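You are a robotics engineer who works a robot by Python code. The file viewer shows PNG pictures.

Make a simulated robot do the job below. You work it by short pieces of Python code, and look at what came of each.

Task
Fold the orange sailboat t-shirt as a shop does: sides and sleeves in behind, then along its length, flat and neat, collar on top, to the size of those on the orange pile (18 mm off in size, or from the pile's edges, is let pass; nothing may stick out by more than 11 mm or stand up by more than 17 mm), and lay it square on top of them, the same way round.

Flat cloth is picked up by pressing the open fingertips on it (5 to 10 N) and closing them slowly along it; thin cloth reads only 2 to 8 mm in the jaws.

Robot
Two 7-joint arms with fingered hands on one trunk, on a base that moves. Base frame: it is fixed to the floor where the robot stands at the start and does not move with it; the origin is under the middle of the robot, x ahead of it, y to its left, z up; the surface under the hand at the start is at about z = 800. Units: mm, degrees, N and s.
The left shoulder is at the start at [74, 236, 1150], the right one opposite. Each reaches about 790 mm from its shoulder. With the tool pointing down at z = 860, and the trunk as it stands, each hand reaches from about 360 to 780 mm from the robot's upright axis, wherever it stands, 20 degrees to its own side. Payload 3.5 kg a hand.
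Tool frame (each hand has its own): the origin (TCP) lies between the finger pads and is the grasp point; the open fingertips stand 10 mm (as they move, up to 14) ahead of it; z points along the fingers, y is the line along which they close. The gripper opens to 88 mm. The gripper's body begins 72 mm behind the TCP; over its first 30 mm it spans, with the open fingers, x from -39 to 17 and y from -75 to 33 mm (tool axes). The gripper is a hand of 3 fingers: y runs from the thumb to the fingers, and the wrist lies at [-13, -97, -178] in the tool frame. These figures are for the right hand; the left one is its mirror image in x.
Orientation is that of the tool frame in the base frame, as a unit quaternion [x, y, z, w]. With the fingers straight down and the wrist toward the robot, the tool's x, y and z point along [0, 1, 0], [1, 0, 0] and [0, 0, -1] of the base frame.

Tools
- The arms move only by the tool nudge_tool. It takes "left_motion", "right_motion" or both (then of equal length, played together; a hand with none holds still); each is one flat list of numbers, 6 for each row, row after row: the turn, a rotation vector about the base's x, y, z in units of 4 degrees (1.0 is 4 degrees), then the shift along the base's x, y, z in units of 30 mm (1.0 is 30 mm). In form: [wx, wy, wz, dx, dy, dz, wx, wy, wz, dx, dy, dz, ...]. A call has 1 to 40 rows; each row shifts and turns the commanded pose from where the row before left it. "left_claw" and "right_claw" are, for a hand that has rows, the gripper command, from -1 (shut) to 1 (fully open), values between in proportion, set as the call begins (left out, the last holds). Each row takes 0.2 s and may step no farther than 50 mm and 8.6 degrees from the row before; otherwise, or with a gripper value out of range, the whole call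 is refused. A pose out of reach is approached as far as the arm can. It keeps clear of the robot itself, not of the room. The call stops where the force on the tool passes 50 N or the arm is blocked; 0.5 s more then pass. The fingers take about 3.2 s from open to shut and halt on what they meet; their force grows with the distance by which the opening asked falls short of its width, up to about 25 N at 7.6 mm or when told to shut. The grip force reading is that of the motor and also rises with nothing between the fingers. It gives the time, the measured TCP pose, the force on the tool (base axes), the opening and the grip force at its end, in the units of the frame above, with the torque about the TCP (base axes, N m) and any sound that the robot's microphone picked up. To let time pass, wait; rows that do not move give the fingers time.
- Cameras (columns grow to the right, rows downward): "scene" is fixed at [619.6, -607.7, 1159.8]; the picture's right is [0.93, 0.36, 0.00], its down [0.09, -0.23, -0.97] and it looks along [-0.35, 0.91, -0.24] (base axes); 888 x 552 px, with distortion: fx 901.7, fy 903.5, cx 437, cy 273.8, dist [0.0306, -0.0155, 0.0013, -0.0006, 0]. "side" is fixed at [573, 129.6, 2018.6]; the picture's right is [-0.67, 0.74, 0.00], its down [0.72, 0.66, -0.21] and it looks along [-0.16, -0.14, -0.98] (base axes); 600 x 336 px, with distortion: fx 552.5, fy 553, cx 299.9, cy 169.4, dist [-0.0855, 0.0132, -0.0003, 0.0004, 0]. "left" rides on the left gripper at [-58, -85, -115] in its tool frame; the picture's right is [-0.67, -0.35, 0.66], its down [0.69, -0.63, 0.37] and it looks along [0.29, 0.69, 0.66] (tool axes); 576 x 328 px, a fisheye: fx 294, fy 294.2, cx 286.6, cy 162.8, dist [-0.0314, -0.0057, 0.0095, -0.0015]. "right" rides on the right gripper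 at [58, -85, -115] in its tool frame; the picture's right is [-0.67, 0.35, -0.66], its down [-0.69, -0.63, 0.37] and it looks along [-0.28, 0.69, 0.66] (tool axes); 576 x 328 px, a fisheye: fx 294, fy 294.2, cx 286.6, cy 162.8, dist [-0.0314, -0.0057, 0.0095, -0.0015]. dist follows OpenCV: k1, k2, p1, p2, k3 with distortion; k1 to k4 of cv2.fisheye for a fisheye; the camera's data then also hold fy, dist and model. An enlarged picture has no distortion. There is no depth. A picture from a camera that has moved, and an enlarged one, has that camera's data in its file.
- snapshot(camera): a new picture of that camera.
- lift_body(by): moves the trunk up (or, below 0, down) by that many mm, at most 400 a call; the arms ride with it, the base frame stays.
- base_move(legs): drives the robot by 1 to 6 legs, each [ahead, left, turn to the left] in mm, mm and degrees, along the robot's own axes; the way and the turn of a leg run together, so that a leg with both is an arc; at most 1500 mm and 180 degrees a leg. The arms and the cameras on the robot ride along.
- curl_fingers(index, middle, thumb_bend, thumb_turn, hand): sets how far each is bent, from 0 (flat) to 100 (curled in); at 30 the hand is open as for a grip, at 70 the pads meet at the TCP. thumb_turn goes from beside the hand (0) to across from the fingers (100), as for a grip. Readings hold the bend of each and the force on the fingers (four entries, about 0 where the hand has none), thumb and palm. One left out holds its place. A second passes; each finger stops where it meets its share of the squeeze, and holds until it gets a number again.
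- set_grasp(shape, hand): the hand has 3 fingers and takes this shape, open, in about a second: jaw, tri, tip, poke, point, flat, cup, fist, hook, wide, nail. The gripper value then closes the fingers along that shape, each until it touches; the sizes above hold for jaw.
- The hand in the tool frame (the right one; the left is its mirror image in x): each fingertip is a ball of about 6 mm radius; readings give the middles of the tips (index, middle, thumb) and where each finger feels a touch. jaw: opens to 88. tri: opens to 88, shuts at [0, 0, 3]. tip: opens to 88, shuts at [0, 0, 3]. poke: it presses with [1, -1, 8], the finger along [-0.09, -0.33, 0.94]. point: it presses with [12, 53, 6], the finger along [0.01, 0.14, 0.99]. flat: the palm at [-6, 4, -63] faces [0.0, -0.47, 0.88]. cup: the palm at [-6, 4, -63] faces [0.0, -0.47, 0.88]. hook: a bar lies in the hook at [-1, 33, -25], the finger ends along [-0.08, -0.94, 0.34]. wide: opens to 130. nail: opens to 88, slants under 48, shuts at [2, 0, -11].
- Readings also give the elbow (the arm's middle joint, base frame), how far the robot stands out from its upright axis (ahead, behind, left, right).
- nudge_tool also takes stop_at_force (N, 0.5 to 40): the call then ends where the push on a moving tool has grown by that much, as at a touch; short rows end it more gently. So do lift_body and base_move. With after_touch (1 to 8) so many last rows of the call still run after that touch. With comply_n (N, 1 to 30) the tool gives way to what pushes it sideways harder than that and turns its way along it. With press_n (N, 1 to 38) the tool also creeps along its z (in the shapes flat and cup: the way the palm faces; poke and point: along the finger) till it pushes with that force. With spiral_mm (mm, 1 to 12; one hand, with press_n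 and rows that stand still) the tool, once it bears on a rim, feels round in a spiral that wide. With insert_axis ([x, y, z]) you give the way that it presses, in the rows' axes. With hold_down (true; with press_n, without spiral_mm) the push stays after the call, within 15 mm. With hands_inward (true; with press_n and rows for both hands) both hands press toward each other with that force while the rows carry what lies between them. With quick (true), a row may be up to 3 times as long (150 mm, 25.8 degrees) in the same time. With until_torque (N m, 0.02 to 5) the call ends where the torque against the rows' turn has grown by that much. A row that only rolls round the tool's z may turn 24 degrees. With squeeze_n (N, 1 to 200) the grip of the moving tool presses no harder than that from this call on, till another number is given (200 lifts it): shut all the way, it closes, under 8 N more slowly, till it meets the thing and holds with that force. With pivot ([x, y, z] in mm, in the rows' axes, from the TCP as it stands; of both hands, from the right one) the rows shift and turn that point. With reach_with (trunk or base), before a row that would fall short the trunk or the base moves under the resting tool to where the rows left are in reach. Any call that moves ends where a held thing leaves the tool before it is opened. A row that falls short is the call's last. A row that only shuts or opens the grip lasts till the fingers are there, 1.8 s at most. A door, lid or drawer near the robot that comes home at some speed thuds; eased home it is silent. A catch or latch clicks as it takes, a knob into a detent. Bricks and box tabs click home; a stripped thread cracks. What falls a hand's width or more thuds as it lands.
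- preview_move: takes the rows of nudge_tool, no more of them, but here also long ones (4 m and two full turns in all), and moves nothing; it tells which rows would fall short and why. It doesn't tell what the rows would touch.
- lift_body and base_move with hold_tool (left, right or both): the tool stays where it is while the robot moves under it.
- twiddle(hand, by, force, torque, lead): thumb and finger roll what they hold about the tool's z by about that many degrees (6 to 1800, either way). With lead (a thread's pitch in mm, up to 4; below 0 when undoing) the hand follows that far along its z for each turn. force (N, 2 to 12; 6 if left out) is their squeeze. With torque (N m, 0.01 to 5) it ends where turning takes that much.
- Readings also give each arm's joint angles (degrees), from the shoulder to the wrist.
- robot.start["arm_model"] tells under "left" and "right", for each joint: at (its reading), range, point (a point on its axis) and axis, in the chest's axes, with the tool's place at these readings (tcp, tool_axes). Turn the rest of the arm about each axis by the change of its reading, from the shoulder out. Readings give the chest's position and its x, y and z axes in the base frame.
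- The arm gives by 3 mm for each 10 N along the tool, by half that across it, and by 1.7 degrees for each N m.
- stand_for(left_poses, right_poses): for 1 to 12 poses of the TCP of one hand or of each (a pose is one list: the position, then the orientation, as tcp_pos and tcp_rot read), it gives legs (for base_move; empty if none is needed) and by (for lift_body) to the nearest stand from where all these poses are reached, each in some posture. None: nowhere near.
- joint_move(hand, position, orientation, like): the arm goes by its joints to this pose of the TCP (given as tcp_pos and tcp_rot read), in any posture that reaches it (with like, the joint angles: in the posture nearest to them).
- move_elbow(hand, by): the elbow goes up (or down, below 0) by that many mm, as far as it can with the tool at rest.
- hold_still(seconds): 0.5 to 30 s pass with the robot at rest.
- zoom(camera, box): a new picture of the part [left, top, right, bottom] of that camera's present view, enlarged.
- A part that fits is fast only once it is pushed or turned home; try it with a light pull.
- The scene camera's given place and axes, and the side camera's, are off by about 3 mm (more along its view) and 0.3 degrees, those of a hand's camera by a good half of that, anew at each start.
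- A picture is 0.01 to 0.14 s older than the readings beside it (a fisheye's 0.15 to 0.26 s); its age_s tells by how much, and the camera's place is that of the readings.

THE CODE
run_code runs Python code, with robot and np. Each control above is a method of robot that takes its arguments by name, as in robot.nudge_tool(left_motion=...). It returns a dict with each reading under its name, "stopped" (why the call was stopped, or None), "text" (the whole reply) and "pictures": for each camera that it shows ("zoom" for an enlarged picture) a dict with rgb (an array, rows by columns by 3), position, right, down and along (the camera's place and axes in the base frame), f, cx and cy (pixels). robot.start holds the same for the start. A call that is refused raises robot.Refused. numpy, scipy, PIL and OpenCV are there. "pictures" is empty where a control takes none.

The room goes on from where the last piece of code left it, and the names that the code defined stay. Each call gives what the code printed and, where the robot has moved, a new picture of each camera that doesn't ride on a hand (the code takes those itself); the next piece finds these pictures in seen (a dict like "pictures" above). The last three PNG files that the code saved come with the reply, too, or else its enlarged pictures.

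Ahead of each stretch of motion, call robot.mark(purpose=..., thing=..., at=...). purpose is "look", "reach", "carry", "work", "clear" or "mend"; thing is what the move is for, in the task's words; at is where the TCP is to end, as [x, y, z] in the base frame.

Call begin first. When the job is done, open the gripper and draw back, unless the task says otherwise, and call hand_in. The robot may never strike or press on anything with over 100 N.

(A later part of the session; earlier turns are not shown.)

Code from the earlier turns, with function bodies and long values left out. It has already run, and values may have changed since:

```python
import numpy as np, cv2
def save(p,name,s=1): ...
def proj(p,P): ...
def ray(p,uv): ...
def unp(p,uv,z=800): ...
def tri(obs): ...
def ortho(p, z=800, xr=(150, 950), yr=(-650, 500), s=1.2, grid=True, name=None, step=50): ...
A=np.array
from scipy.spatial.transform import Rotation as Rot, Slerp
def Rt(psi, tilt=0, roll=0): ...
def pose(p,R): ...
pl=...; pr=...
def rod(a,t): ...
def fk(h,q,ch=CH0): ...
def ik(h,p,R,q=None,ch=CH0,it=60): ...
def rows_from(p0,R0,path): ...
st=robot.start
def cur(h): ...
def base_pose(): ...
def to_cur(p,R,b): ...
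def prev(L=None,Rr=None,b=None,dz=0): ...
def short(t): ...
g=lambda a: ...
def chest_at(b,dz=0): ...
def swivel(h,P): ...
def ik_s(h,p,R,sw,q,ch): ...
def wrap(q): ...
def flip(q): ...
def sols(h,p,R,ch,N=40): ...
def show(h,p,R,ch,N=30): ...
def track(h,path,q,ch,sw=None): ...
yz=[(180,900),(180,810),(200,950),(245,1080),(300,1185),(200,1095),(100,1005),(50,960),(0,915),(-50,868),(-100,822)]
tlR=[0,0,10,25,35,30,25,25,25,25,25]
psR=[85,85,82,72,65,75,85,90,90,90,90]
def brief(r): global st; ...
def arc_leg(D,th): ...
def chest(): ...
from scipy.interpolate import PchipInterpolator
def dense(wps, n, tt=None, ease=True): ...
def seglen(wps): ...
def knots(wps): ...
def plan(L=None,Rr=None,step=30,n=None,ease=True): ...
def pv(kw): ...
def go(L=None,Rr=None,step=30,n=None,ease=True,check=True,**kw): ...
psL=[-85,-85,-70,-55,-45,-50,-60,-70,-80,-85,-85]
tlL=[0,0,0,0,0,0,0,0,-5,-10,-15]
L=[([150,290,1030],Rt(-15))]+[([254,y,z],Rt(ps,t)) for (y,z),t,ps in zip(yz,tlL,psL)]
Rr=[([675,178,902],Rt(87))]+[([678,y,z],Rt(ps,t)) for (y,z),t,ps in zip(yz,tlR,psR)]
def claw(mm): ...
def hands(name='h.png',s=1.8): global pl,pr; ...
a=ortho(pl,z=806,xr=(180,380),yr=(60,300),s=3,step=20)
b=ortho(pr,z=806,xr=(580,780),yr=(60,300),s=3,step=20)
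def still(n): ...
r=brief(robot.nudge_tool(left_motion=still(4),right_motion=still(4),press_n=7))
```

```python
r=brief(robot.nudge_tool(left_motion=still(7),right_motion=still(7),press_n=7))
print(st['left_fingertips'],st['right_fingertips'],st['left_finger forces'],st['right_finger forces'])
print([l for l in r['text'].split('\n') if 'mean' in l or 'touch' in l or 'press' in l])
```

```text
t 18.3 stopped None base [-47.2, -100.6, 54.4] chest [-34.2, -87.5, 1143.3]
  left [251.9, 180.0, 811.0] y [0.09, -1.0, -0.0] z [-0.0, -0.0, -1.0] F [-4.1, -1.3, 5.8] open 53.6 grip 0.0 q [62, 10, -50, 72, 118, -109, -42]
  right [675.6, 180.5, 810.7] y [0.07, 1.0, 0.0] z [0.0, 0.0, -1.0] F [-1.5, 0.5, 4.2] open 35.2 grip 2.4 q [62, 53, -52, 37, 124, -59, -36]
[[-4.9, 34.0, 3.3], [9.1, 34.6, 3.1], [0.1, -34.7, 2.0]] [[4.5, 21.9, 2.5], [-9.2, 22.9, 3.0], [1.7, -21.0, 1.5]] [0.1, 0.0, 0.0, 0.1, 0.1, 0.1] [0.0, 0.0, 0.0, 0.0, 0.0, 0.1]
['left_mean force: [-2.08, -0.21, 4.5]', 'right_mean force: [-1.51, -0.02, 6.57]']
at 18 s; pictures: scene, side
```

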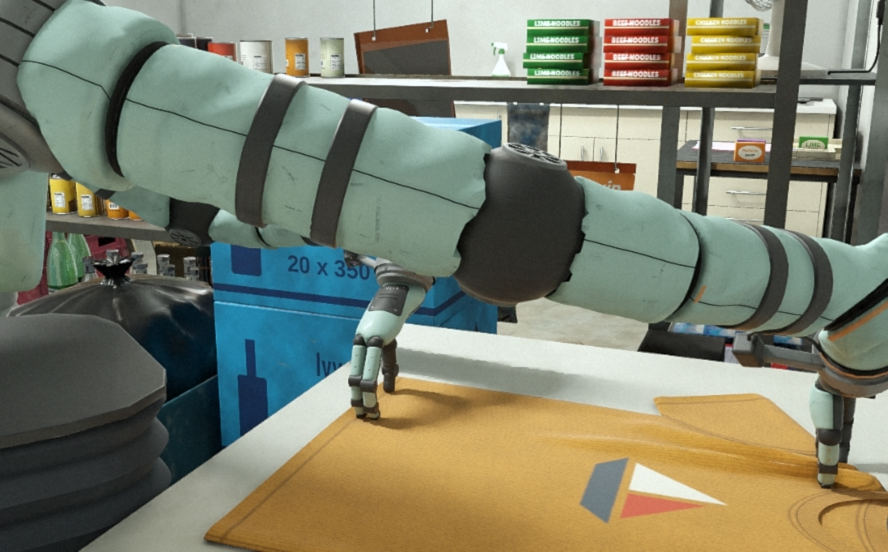

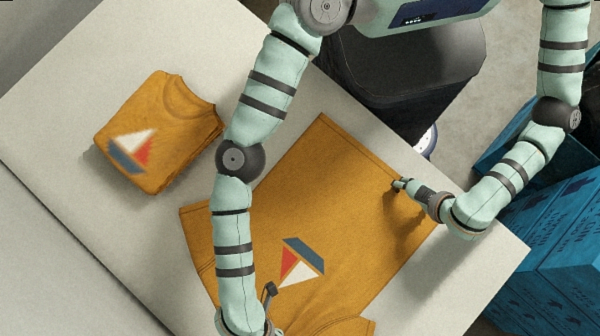

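```python
print(r['text'])
hands()
z=robot.zoom(camera='scene',box=[640,380,888,534])['pictures']['zoom']; save(z,'a.png',1.3)
```

```text
t: 18.3
left_tcp_pos: [251.9, 180.0, 811.0]
left_tcp_rot: [0.999, 0.043, -0.001, 0.0]
left_ft_force: [-4.1, -1.3, 5.8]
left_mean force: [-2.08, -0.21, 4.5]
left_wrist_torque: [0.08, -0.36, 0.33]
left_opening: 53.6
left_finger_force: 0.0
left_shape: jaw
left_bend: [45.0, 45.0, 46.0, 99.0]
left_finger forces: [0.1, 0.0, 0.0, 0.1, 0.1, 0.1]
left_fingertips: [[-4.9, 34.0, 3.3], [9.1, 34.6, 3.1], [0.1, -34.7, 2.0]]
left_joint angles: [61.9, 9.5, -49.6, 72.3, 118.0, -109.2, -41.9]
left_elbow: [-32.0, 284.0, 973.0]
right_tcp_pos: [675.6, 180.5, 810.7]
right_tcp_rot: [0.036, 0.999, 0.002, 0.002]
right_ft_force: [-1.5, 0.5, 4.2]
right_mean force: [-1.51, -0.02, 6.57]
right_wrist_torque: [0.08, -0.28, -0.23]
right_opening: 35.2
right_finger_force: 2.4
right_shape: jaw
right_bend: [56.0, 55.0, 55.0, 100.0]
right_finger forces: [0.0, 0.0, 0.0, 0.0, 0.0, 0.1]
right_fingertips: [[4.5, 21.9, 2.5], [-9.2, 22.9, 3.0], [1.7, -21.0, 1.5]]
right_joint angles: [62.0, 53.3, -51.9, 36.9, 123.5, -58.7, -36.4]
right_elbow: [470.0, -104.0, 1059.0]
left joints allow a turn about the tool's z of: [180.0, -140.0]
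right joints allow a turn about the tool's z of: [20.0, 0.0]
trunk travel left (down, up): [-221.0, 234.0]
robot x, y, heading: [-47.2, -100.6, 54.4]
stands out: [700.0, 250.0, 300.0, 540.0]
chest position: [-34.2, -87.5, 1143.3]
chest axes: [[0.5771, 0.8032, -0.1475], [-0.8121, 0.5836, 0.0008], [0.0867, 0.1194, 0.9891]]
at 19 s; pictures: h.png, a.png
```

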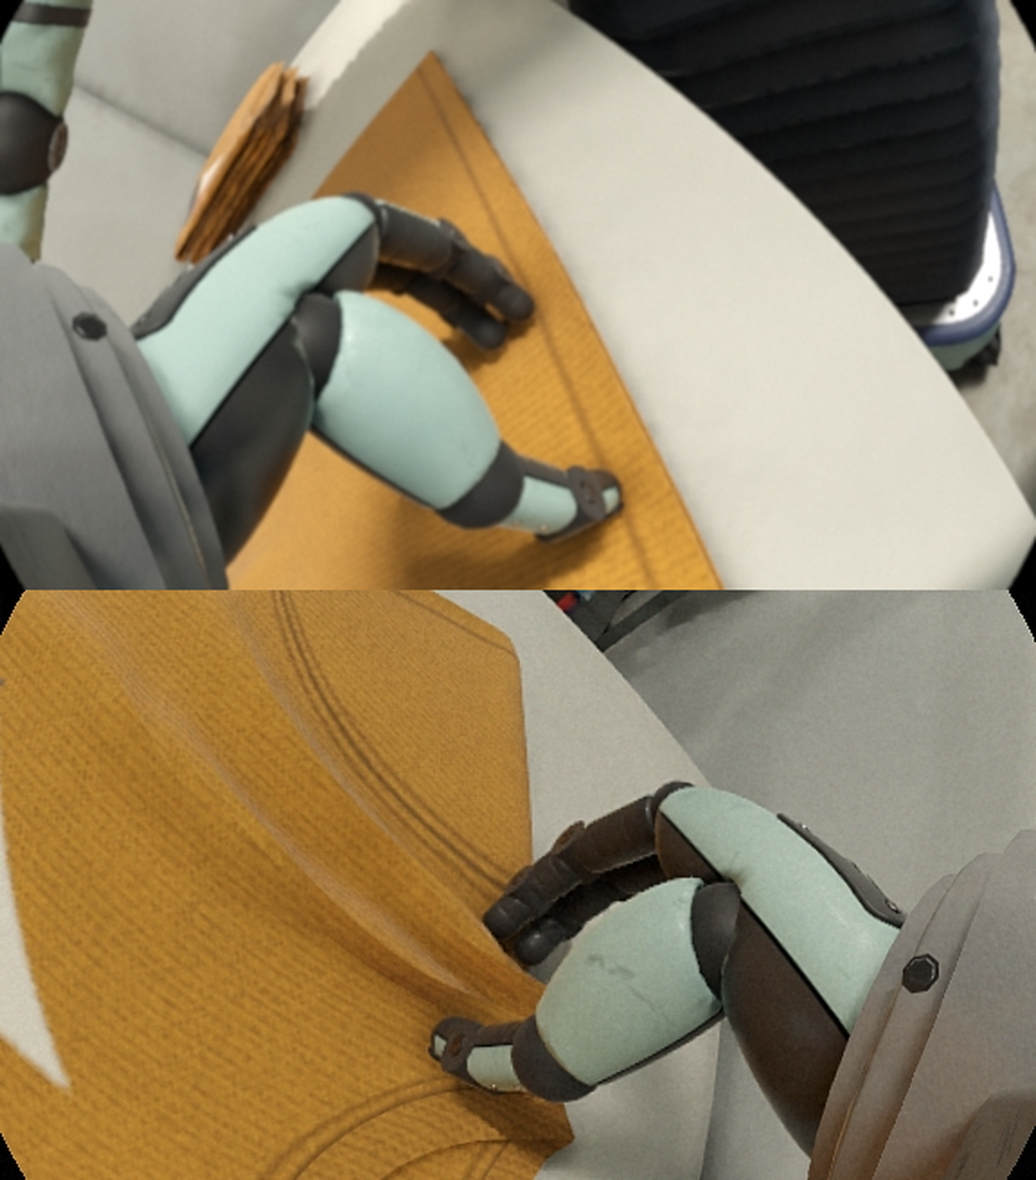

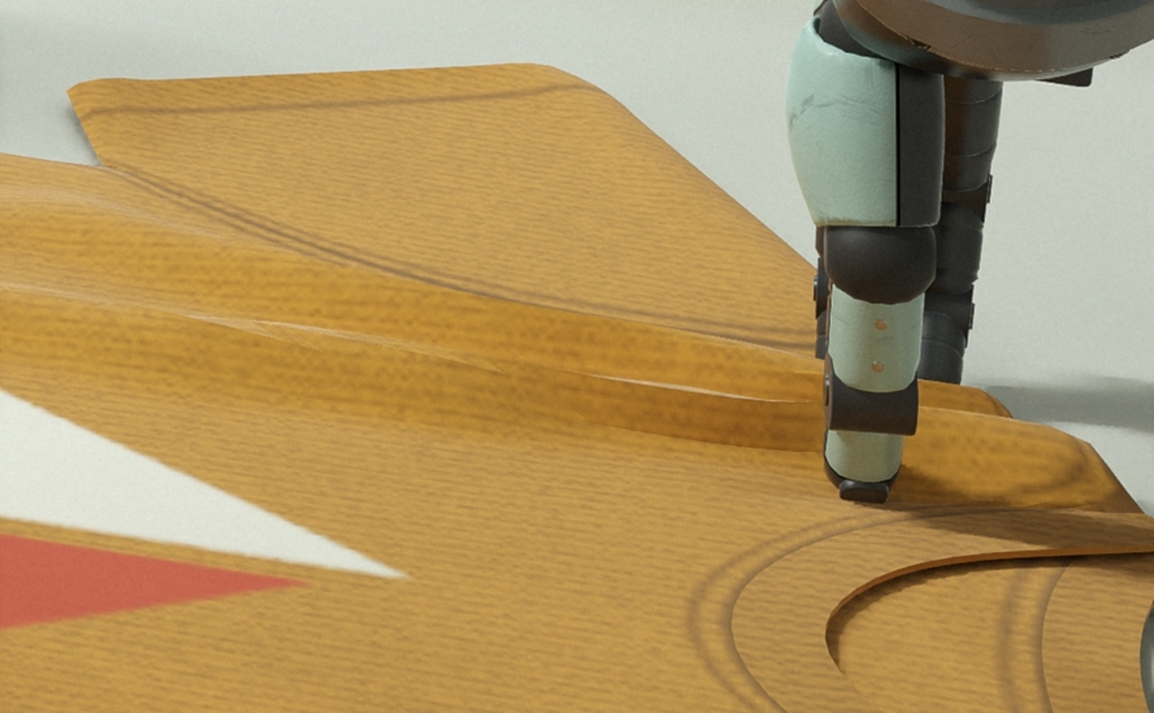

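```python
r=brief(robot.nudge_tool(left_motion=still(13),right_motion=still(13),press_n=7,left_claw=-1,right_claw=-1))
print(st['left_fingertips'],st['right_fingertips'],st['left_finger forces'],st['right_finger forces'])
hands()
z=robot.zoom(camera='scene',box=[640,380,888,534])['pictures']['zoom']; z2=robot.zoom(camera='scene',box=[260,340,460,464])['pictures']['zoom']; save(np.vstack([z['rgb'],z2['rgb']]),'a.png',1)
```

```text
t 24.2 stopped None base [-47.2, -100.6, 54.4] chest [-34.6, -87.6, 1143.4]
  left [251.7, 179.7, 812.6] y [0.09, -1.0, -0.01] z [-0.0, 0.01, -1.0] F [-1.7, 1.7, 6.6] open 0.0 grip 24.1 q [62, 10, -50, 73, 118, -109, -41]
  right [675.5, 180.5, 810.7] y [0.07, 1.0, 0.01] z [0.0, 0.01, -1.0] F [-0.5, 0.6, 6.1] open 7.2 grip 25.3 q [62, 53, -52, 37, 123, -59, -36]
[[-4.7, 2.1, 4.4], [9.6, 2.7, 4.2], [0.4, -9.9, 3.7]] [[4.9, 7.3, 3.5], [-8.6, 9.1, 3.0], [1.2, -5.7, -0.2]] [0.0, 0.0, 0.0, 0.0, 0.0, 0.0] [0.1, 0.0, 0.0, 0.0, 0.1, 0.1]
at 24 s; pictures: scene, side, h.png, a.png
```

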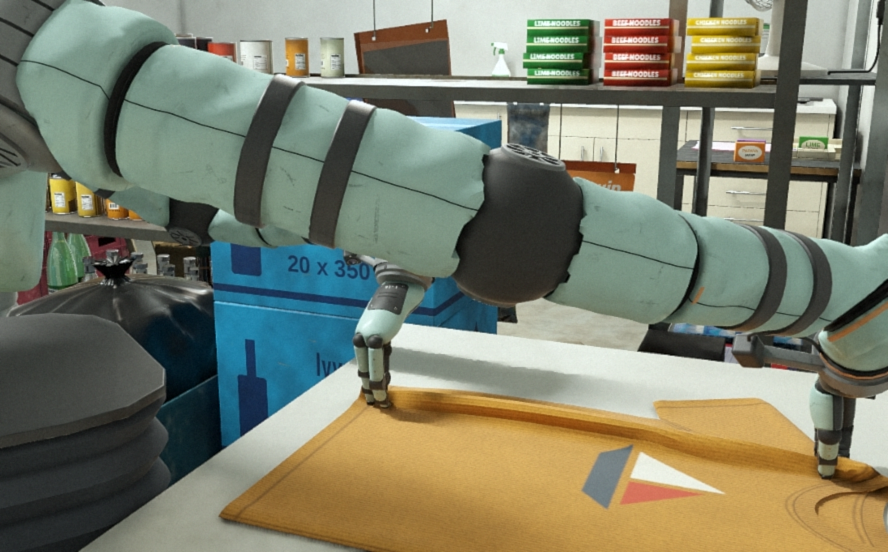

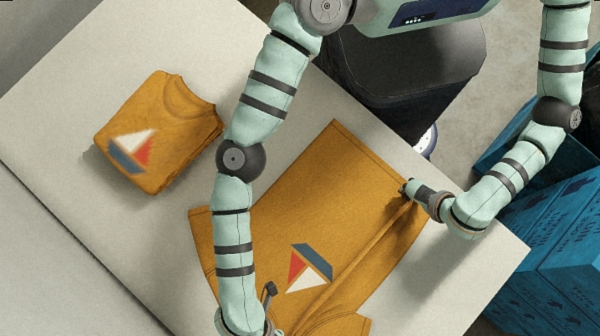

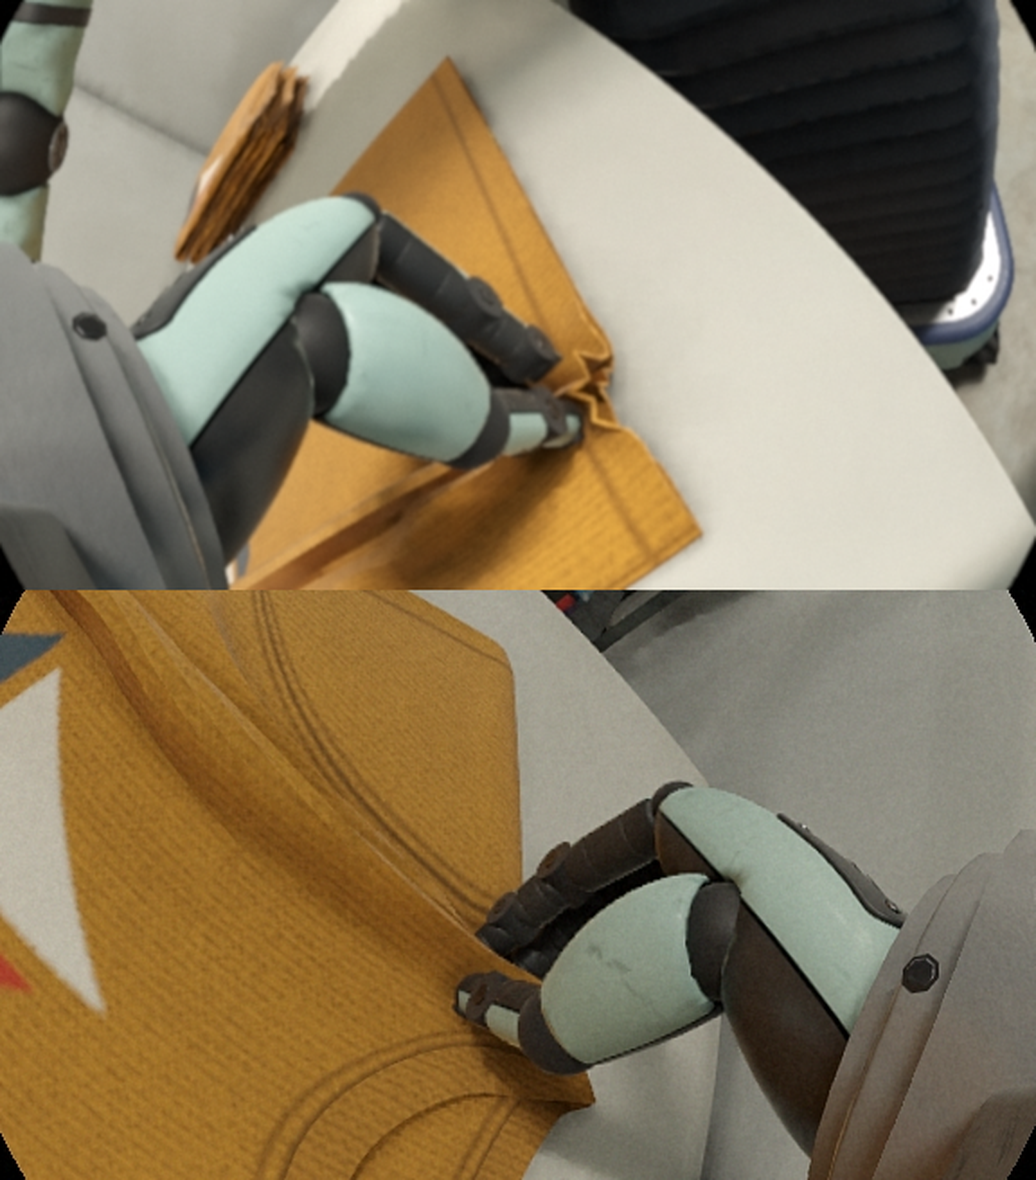

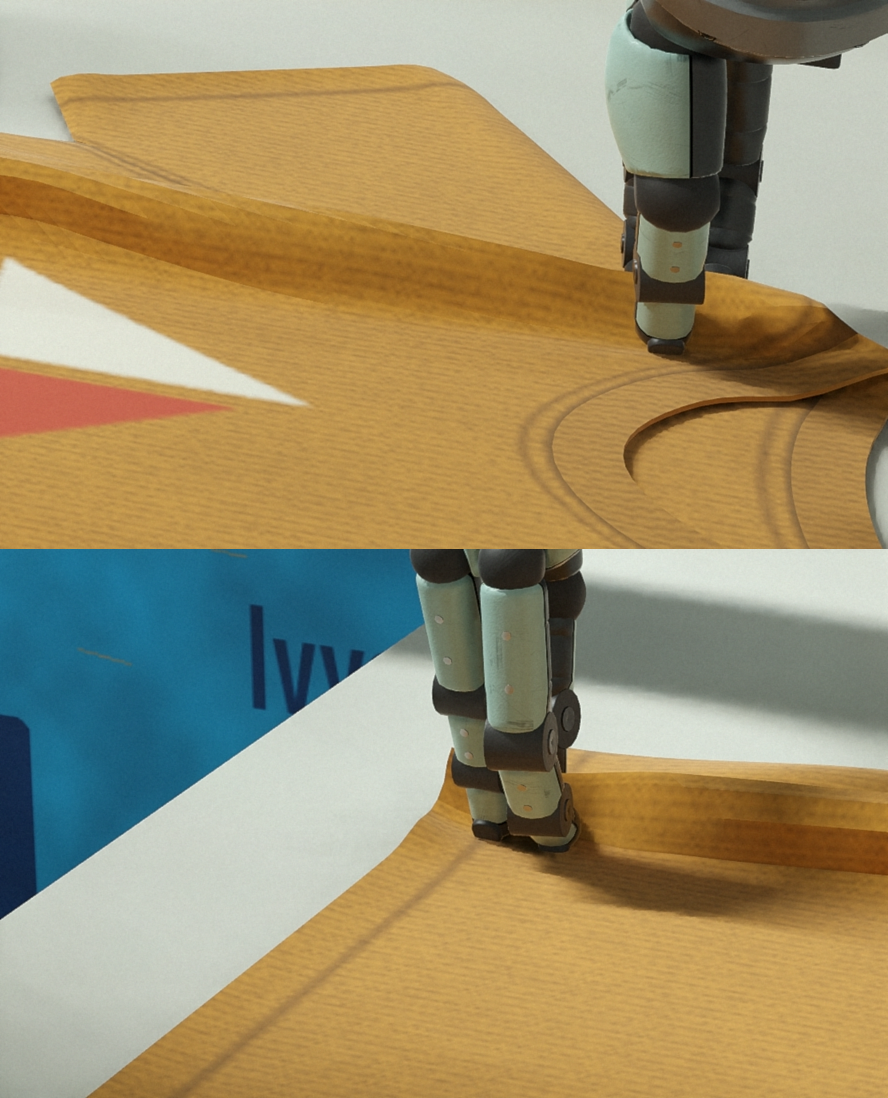

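```python
z=robot.zoom(camera='left',box=[280,170,370,260])['pictures']['zoom']; save(z,'a.png',1.7)
```

```text
at 24 s; pictures: a.png
```

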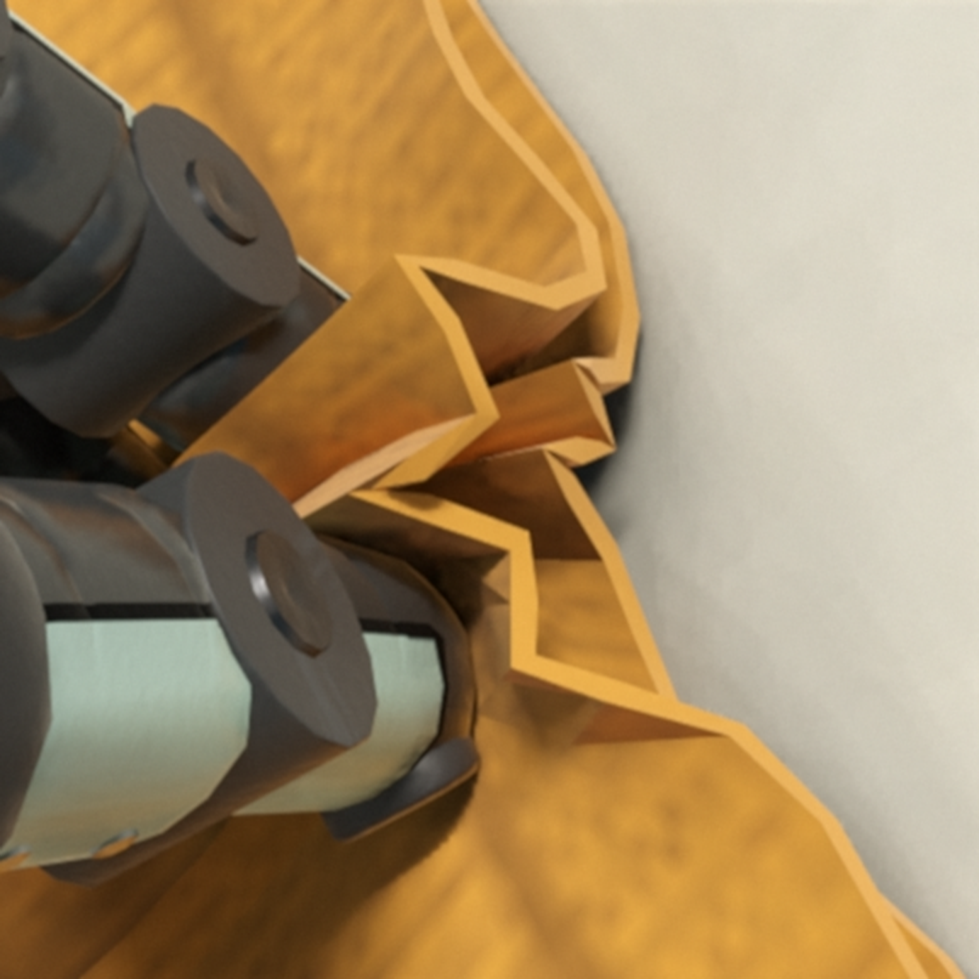

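```python
robot.mark(purpose='work',thing='orange sailboat t-shirt: turn it face down with its left side folded behind',at=[265,-90,822])
r=go(L=[([252,180,840],Rt(-85)),([253,186,900],Rt(-80))],Rr=[([675.5,180,840],Rt(86)),([675.5,186,900],Rt(85))],step=10)
hands()
z=robot.zoom(camera='left',box=[250,130,430,310])['pictures']['zoom']; save(z,'a.png',1.5)
```

```text
t 26.6 stopped None base [-47.2, -100.6, 54.4] chest [-32.4, -86.6, 1143.3]
  left [253.6, 186.1, 897.6] y [0.17, -0.99, 0.01] z [-0.0, -0.01, -1.0] F [-0.5, 0.9, -0.9] open 0.0 grip 25.2 q [69, 15, -48, 82, 127, -110, -28]
  right [676.6, 185.4, 896.5] y [0.09, 1.0, -0.0] z [-0.01, -0.0, -1.0] F [-2.1, 1.3, -2.5] open 4.0 grip 25.2 q [67, 62, -52, 48, 122, -66, -22]
at 27 s; pictures: scene, side, h.png, a.png
```

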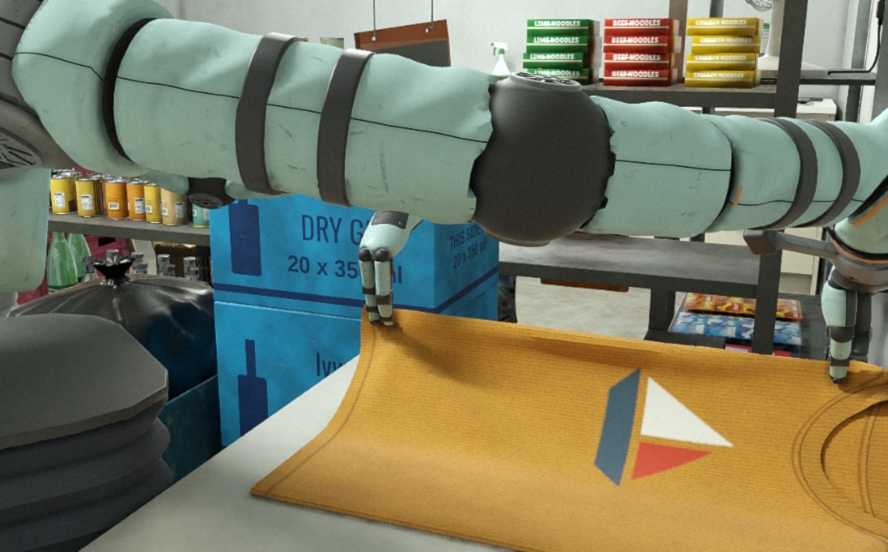

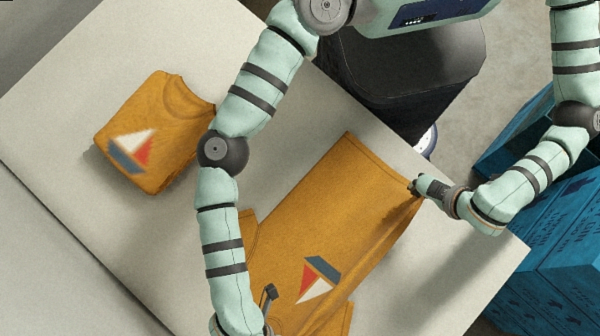

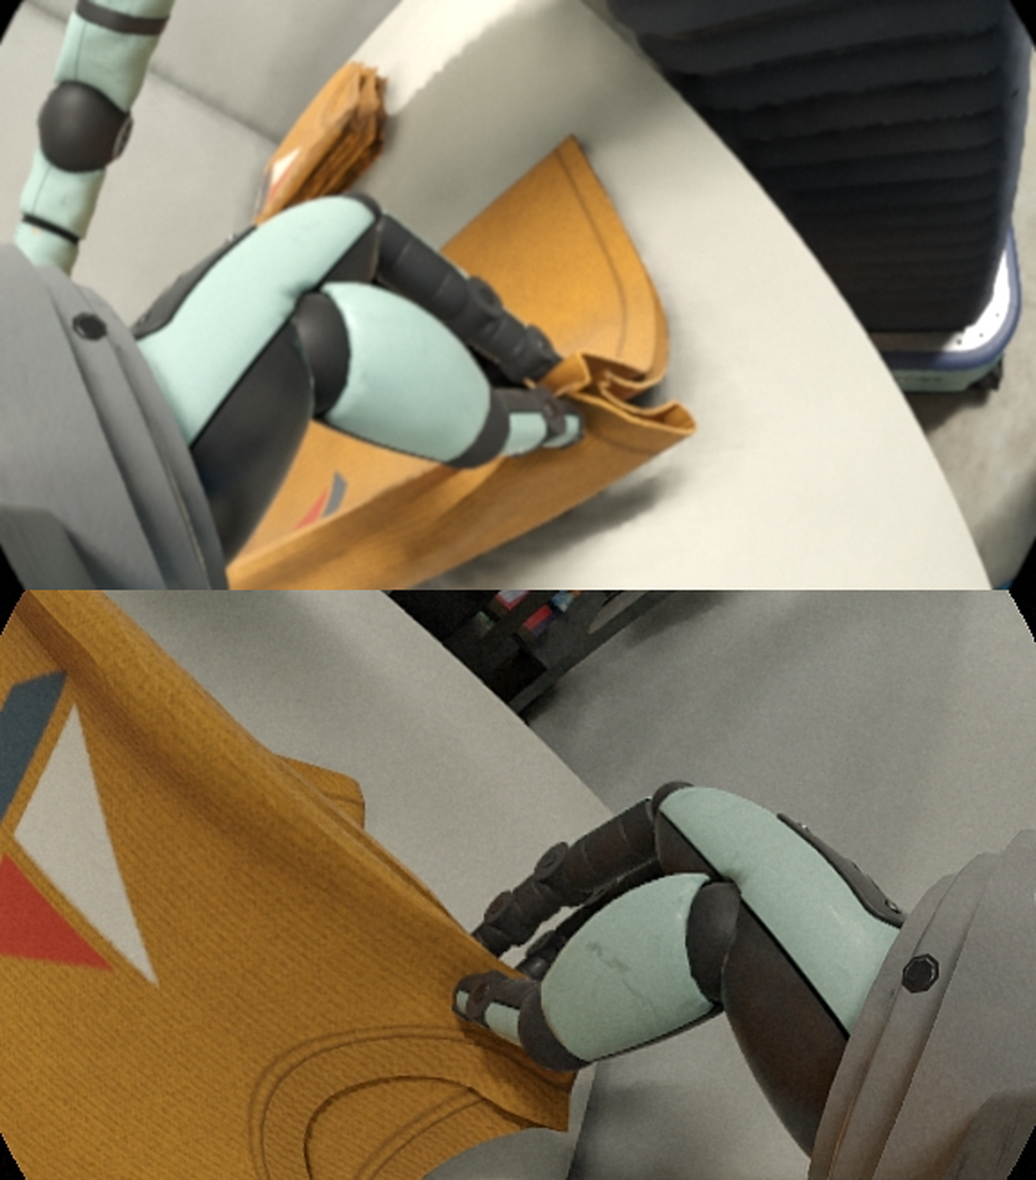

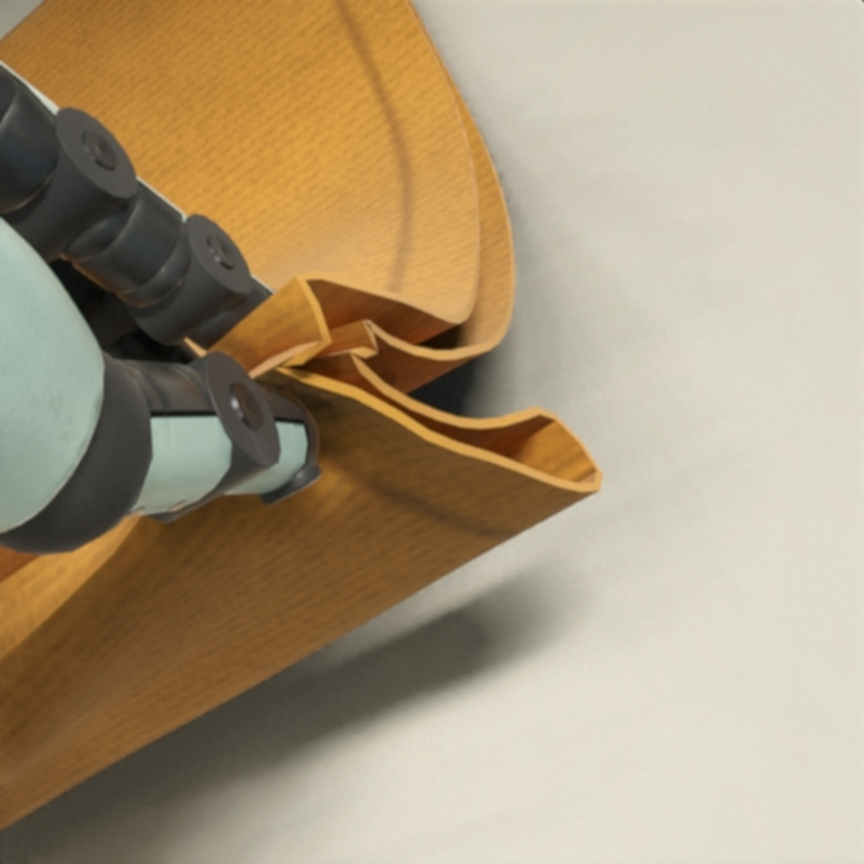

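```python
yz=[(205,980),(250,1090),(305,1185),(205,1095),(105,1005),(55,960),(5,915),(-45,868),(-92,824)]
tlR=[10,22,32,28,25,25,25,25,25]; psR=[85,80,76,82,88,90,90,90,90]
xo=[2,6,12,12,12,12,12,12,12]
for psL,tlL in (([-75,-70,-68,-70,-75,-78,-82,-85,-85],[0,0,0,0,0,0,-5,-10,-15]),([-72,-62,-58,-62,-70,-76,-82,-85,-85],[0,0,0,0,0,0,-5,-10,-15]),([-75,-70,-68,-70,-75,-78,-82,-85,-85],[5,15,20,15,8,0,-5,-10,-15]),([-70,-55,-48,-52,-62,-72,-80,-85,-85],[0,0,0,0,0,0,-5,-8,-10])):
    L=[([253+o,y,z],Rt(ps,t)) for (y,z),t,ps,o in zip(yz,tlL,psL,xo)]
    Rr=[([675+o,y,z],Rt(ps,t)) for (y,z),t,ps,o in zip(yz,tlR,psR,xo)]
    print(pv(plan(L,Rr,n=40)))
```

```text
left rows 39, 40 : the arm would meet the robot's body, short by 7.0 mm and 1.0 degrees
left rows 39, 40 : the arm would meet the robot's body, short by 7.0 mm and 1.0 degrees
left rows 39, 40 : the arm would meet the robot's body, short by 7.0 mm and 1.0 degrees
left rows 40 : the arm would meet the robot's body, short by 12.0 mm and 0.0 degrees
at 27 s; pictures: scene, side
```

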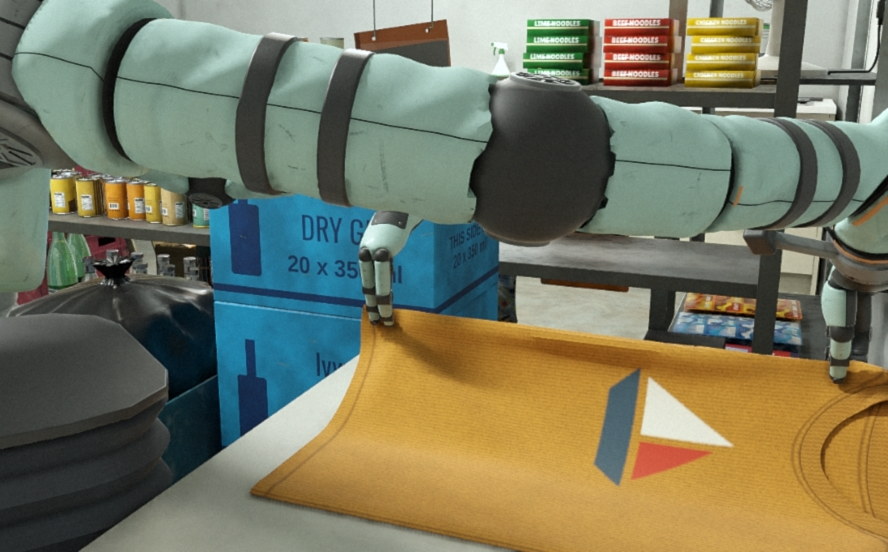

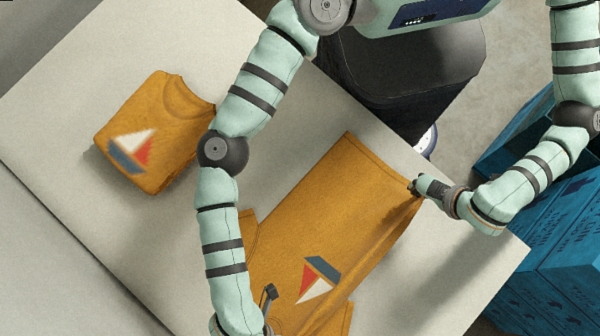

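```python
yz=[(212,980),(265,1090),(330,1182),(230,1095),(130,1005),(80,960),(30,915),(-20,868),(-67,824)]
psL=[-75,-68,-64,-68,-75,-78,-82,-85,-85]; tlL=[3,10,15,12,6,0,-5,-10,-15]
L=[([253+o,y,z],Rt(ps,t)) for (y,z),t,ps,o in zip(yz,tlL,psL,xo)]
Rr=[([675+o,y,z],Rt(ps,t)) for (y,z),t,ps,o in zip(yz,tlR,psR,xo)]
t=pv(plan(L,Rr,n=40)); print(t)
if 'every row' in t:
    r=go(L[:3],Rr[:3],step=18)
    hands()
```

```text
every row is in reach
t 31.8 stopped None base [-47.2, -100.6, 54.4] chest [-32.7, -85.5, 1142.9]
  left [264.9, 330.7, 1181.1] y [0.42, -0.87, 0.25] z [0.11, -0.23, -0.97] F [-1.3, -0.3, -0.1] open 0.0 grip 24.4 q [101, 26, -34, 44, 164, -132, -15]
  right [686.6, 329.9, 1182.0] y [0.2, 0.83, 0.53] z [0.14, 0.51, -0.85] F [-1.6, -0.2, 2.1] open 4.0 grip 24.6 q [94, 53, -44, 32, 115, -55, -19]
at 32 s; pictures: scene, side, h.png
```

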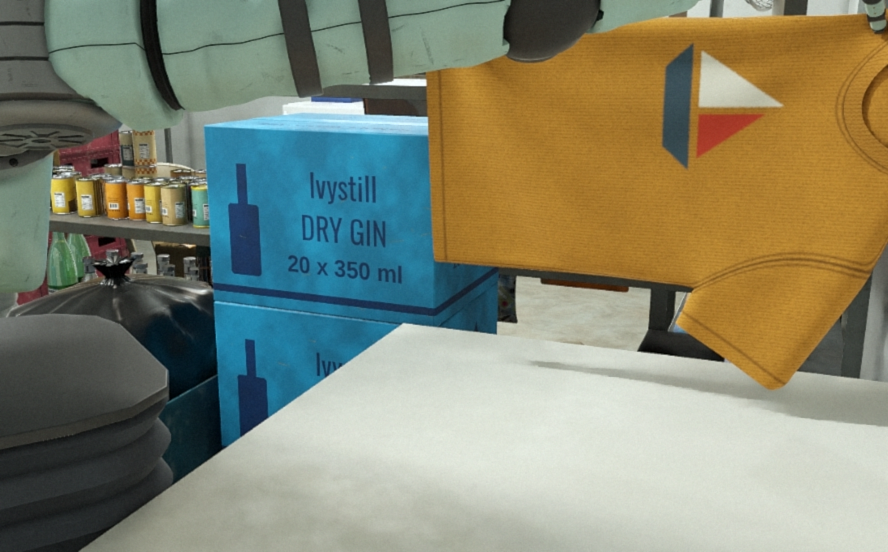

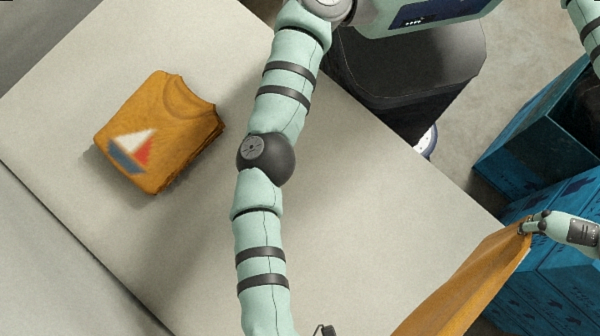

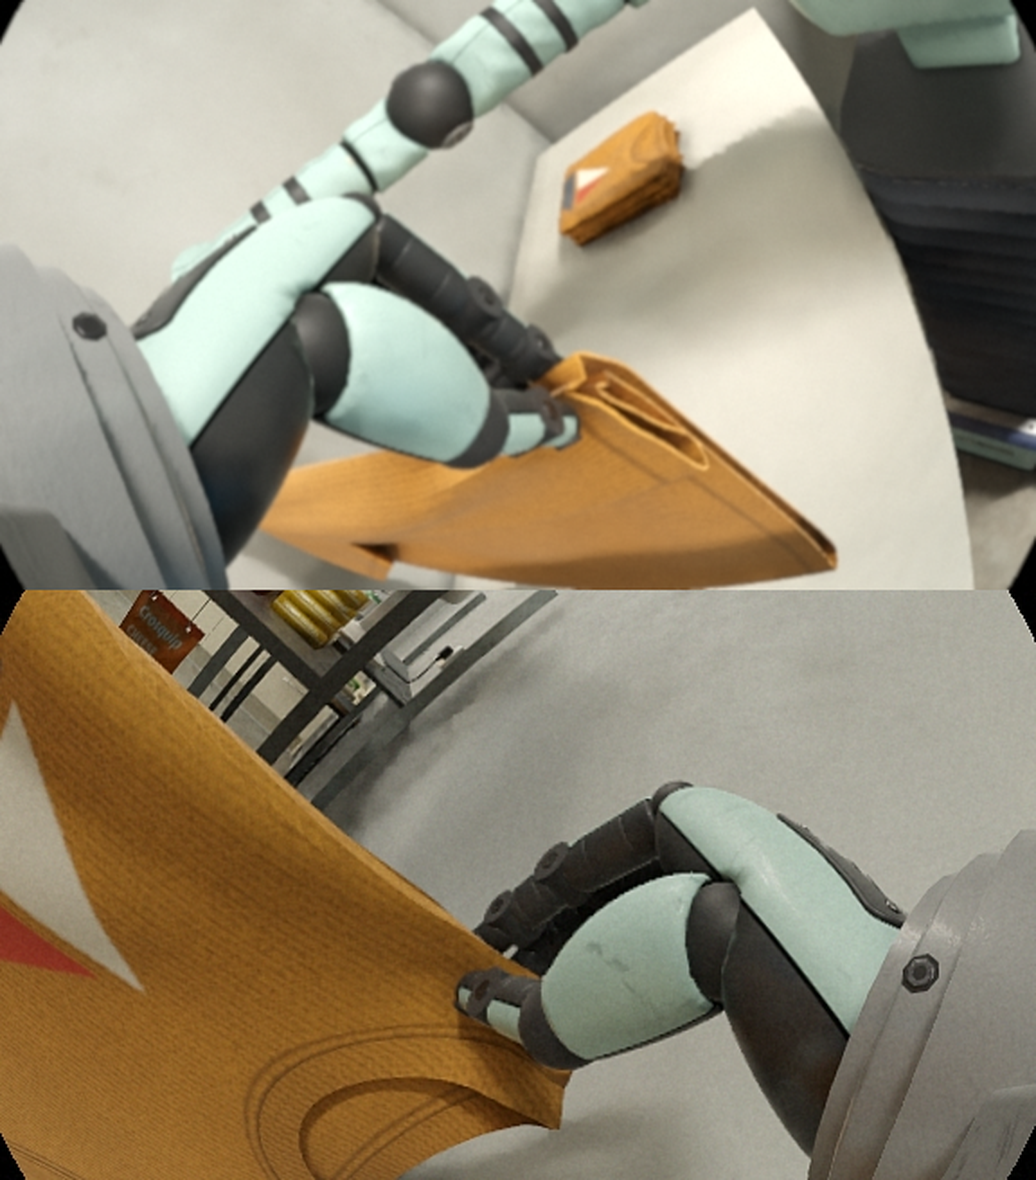

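```python
def unp_y(p,uv,y):
    d=ray(p,uv); t=(y-p['position'][1])/d[:,1]; return p['position']+d*t[:,None]
print('tip',unp_y(seen['scene'],[[775,390],[433,261]],330))
ZP=robot.zoom(camera='side',box=[80,60,240,205])['pictures']['zoom']
ortho(ZP,z=838,xr=(370,700),yr=(-500,-200),s=3,name='o3.png',step=25)
L2=[([265,300,1165],Rt(-65,15))]+L[3:-1]; R2=[([687,300,1165],Rt(78,31))]+Rr[3:-1]
r=go(L2,R2,step=16)
hands()
```

```text
tip [[629.5 330.  820.9]
 [253.5 330.  924.6]]
t 39.7 stopped None base [-47.2, -100.6, 54.4] chest [-32.2, -88.3, 1143.0]
  left [265.6, -19.8, 868.4] y [0.09, -0.98, -0.17] z [-0.01, 0.17, -0.99] F [-1.8, 1.2, 0.8] open 0.0 grip 25.3 q [81, -4, -71, 85, 110, -89, -13]
  right [687.2, -19.9, 867.8] y [0.0, 0.91, 0.42] z [0.0, 0.42, -0.91] F [-1.9, -0.1, 1.5] open 3.6 grip 25.1 q [13, 66, 5, 62, 144, -72, -57]
at 40 s; pictures: scene, side, o3.png, h.png
```

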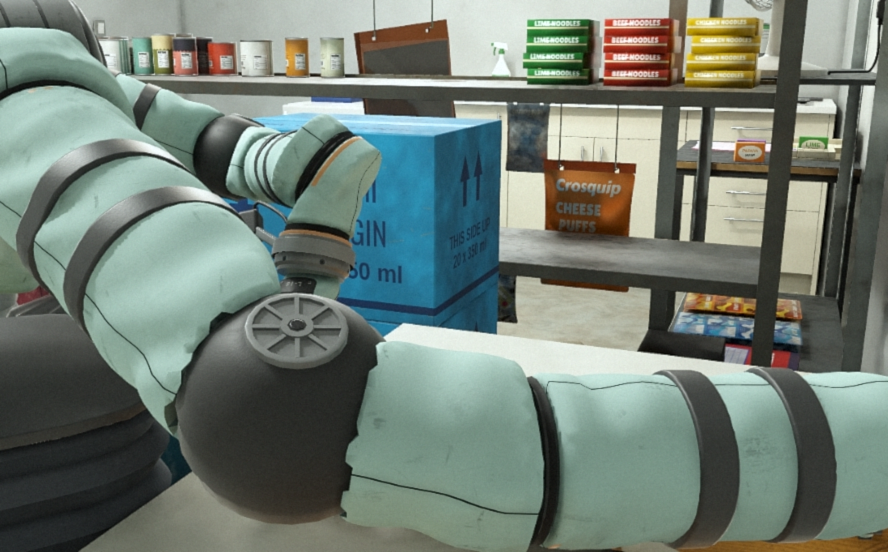

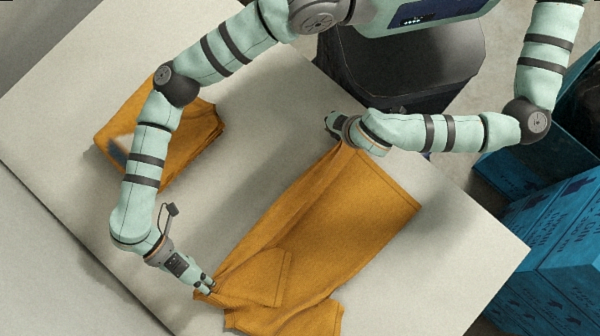

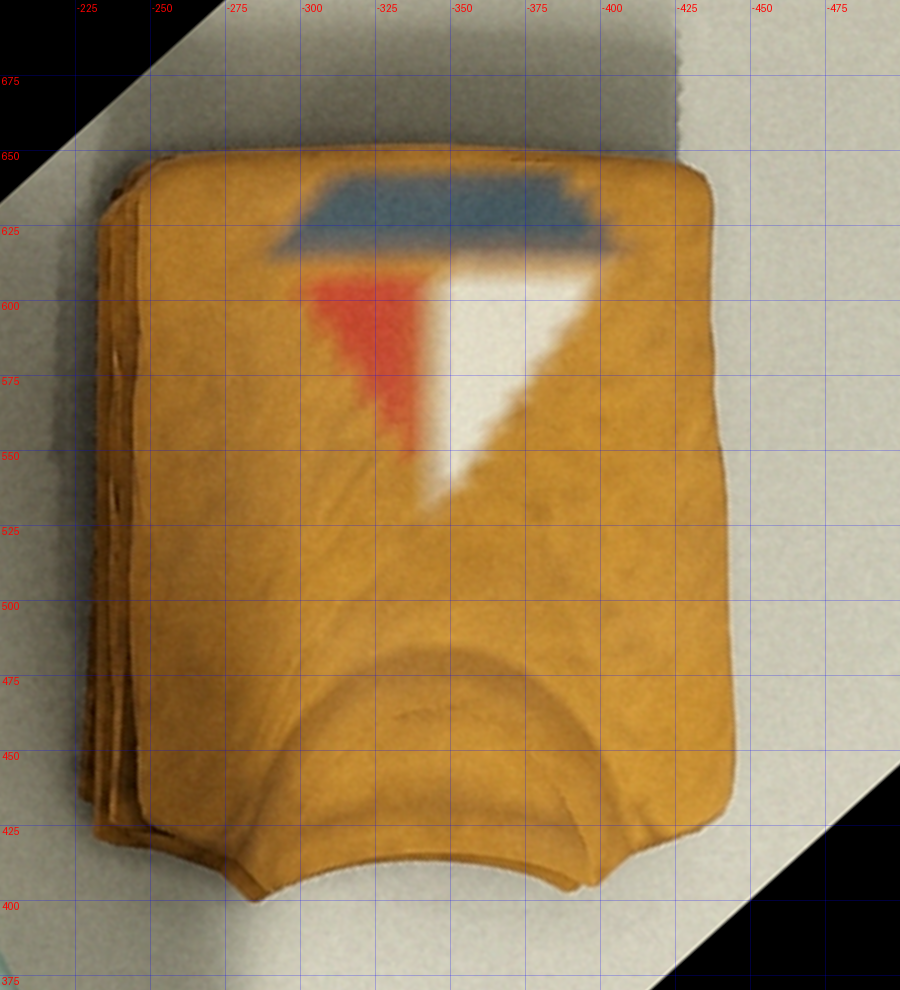

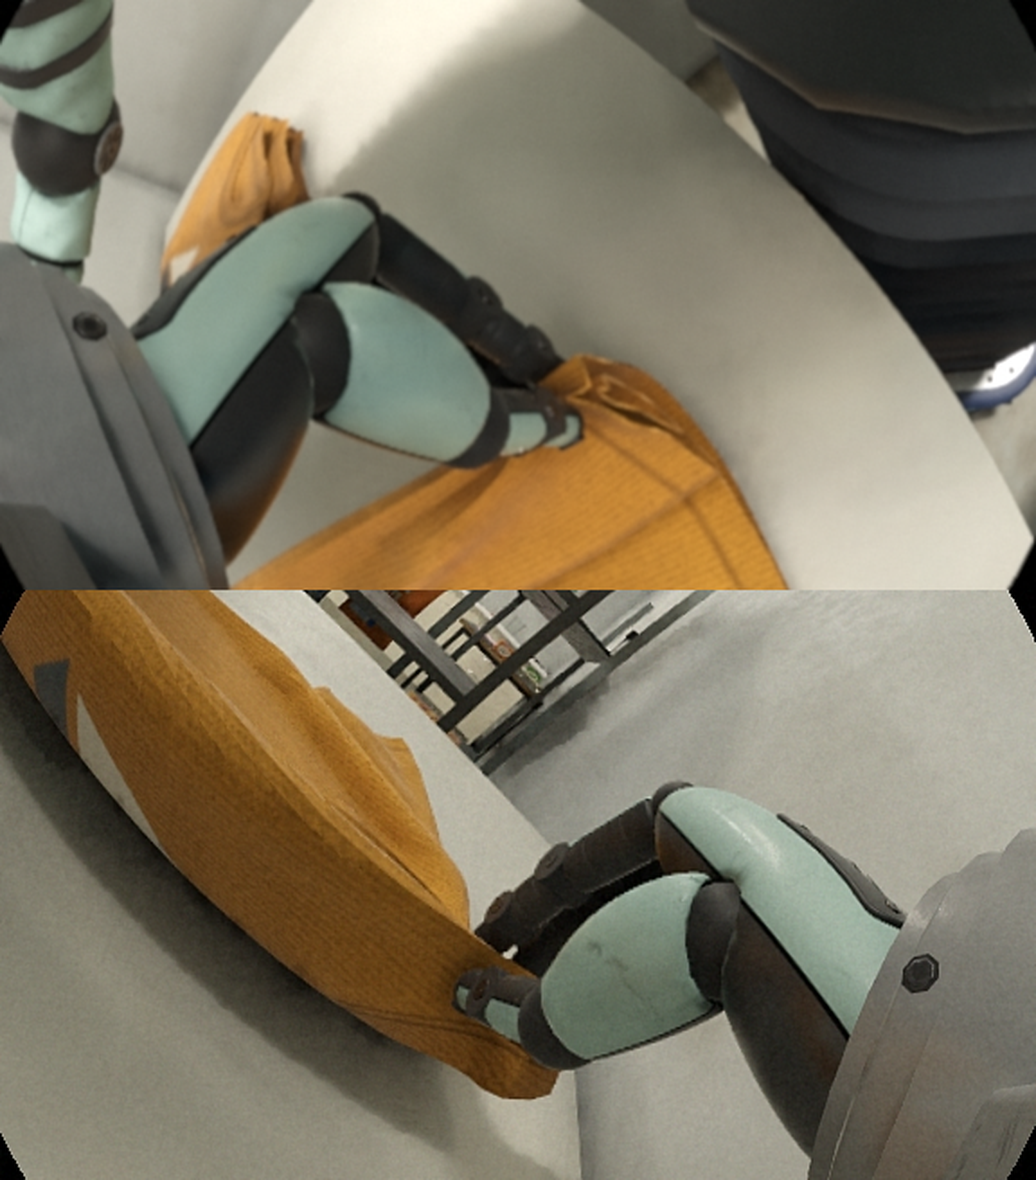

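```python
print(st['right_elbow'],st['left_elbow'])
def top(z=808,xr=(200,800),yr=(-200,400),s=1.7,name='o1.png',box=(170,110,450,336)):
    global ZS
    ZS=robot.zoom(camera='side',box=list(box))['pictures']['zoom']
    return ortho(ZS,z=z,xr=xr,yr=yr,s=s,name=name)
top(); save(ZS,'a.png',2.2)
```

```text
[438.0, -307.0, 1020.0] [54.0, 236.0, 1041.0]
at 40 s; pictures: o1.png, a.png
```

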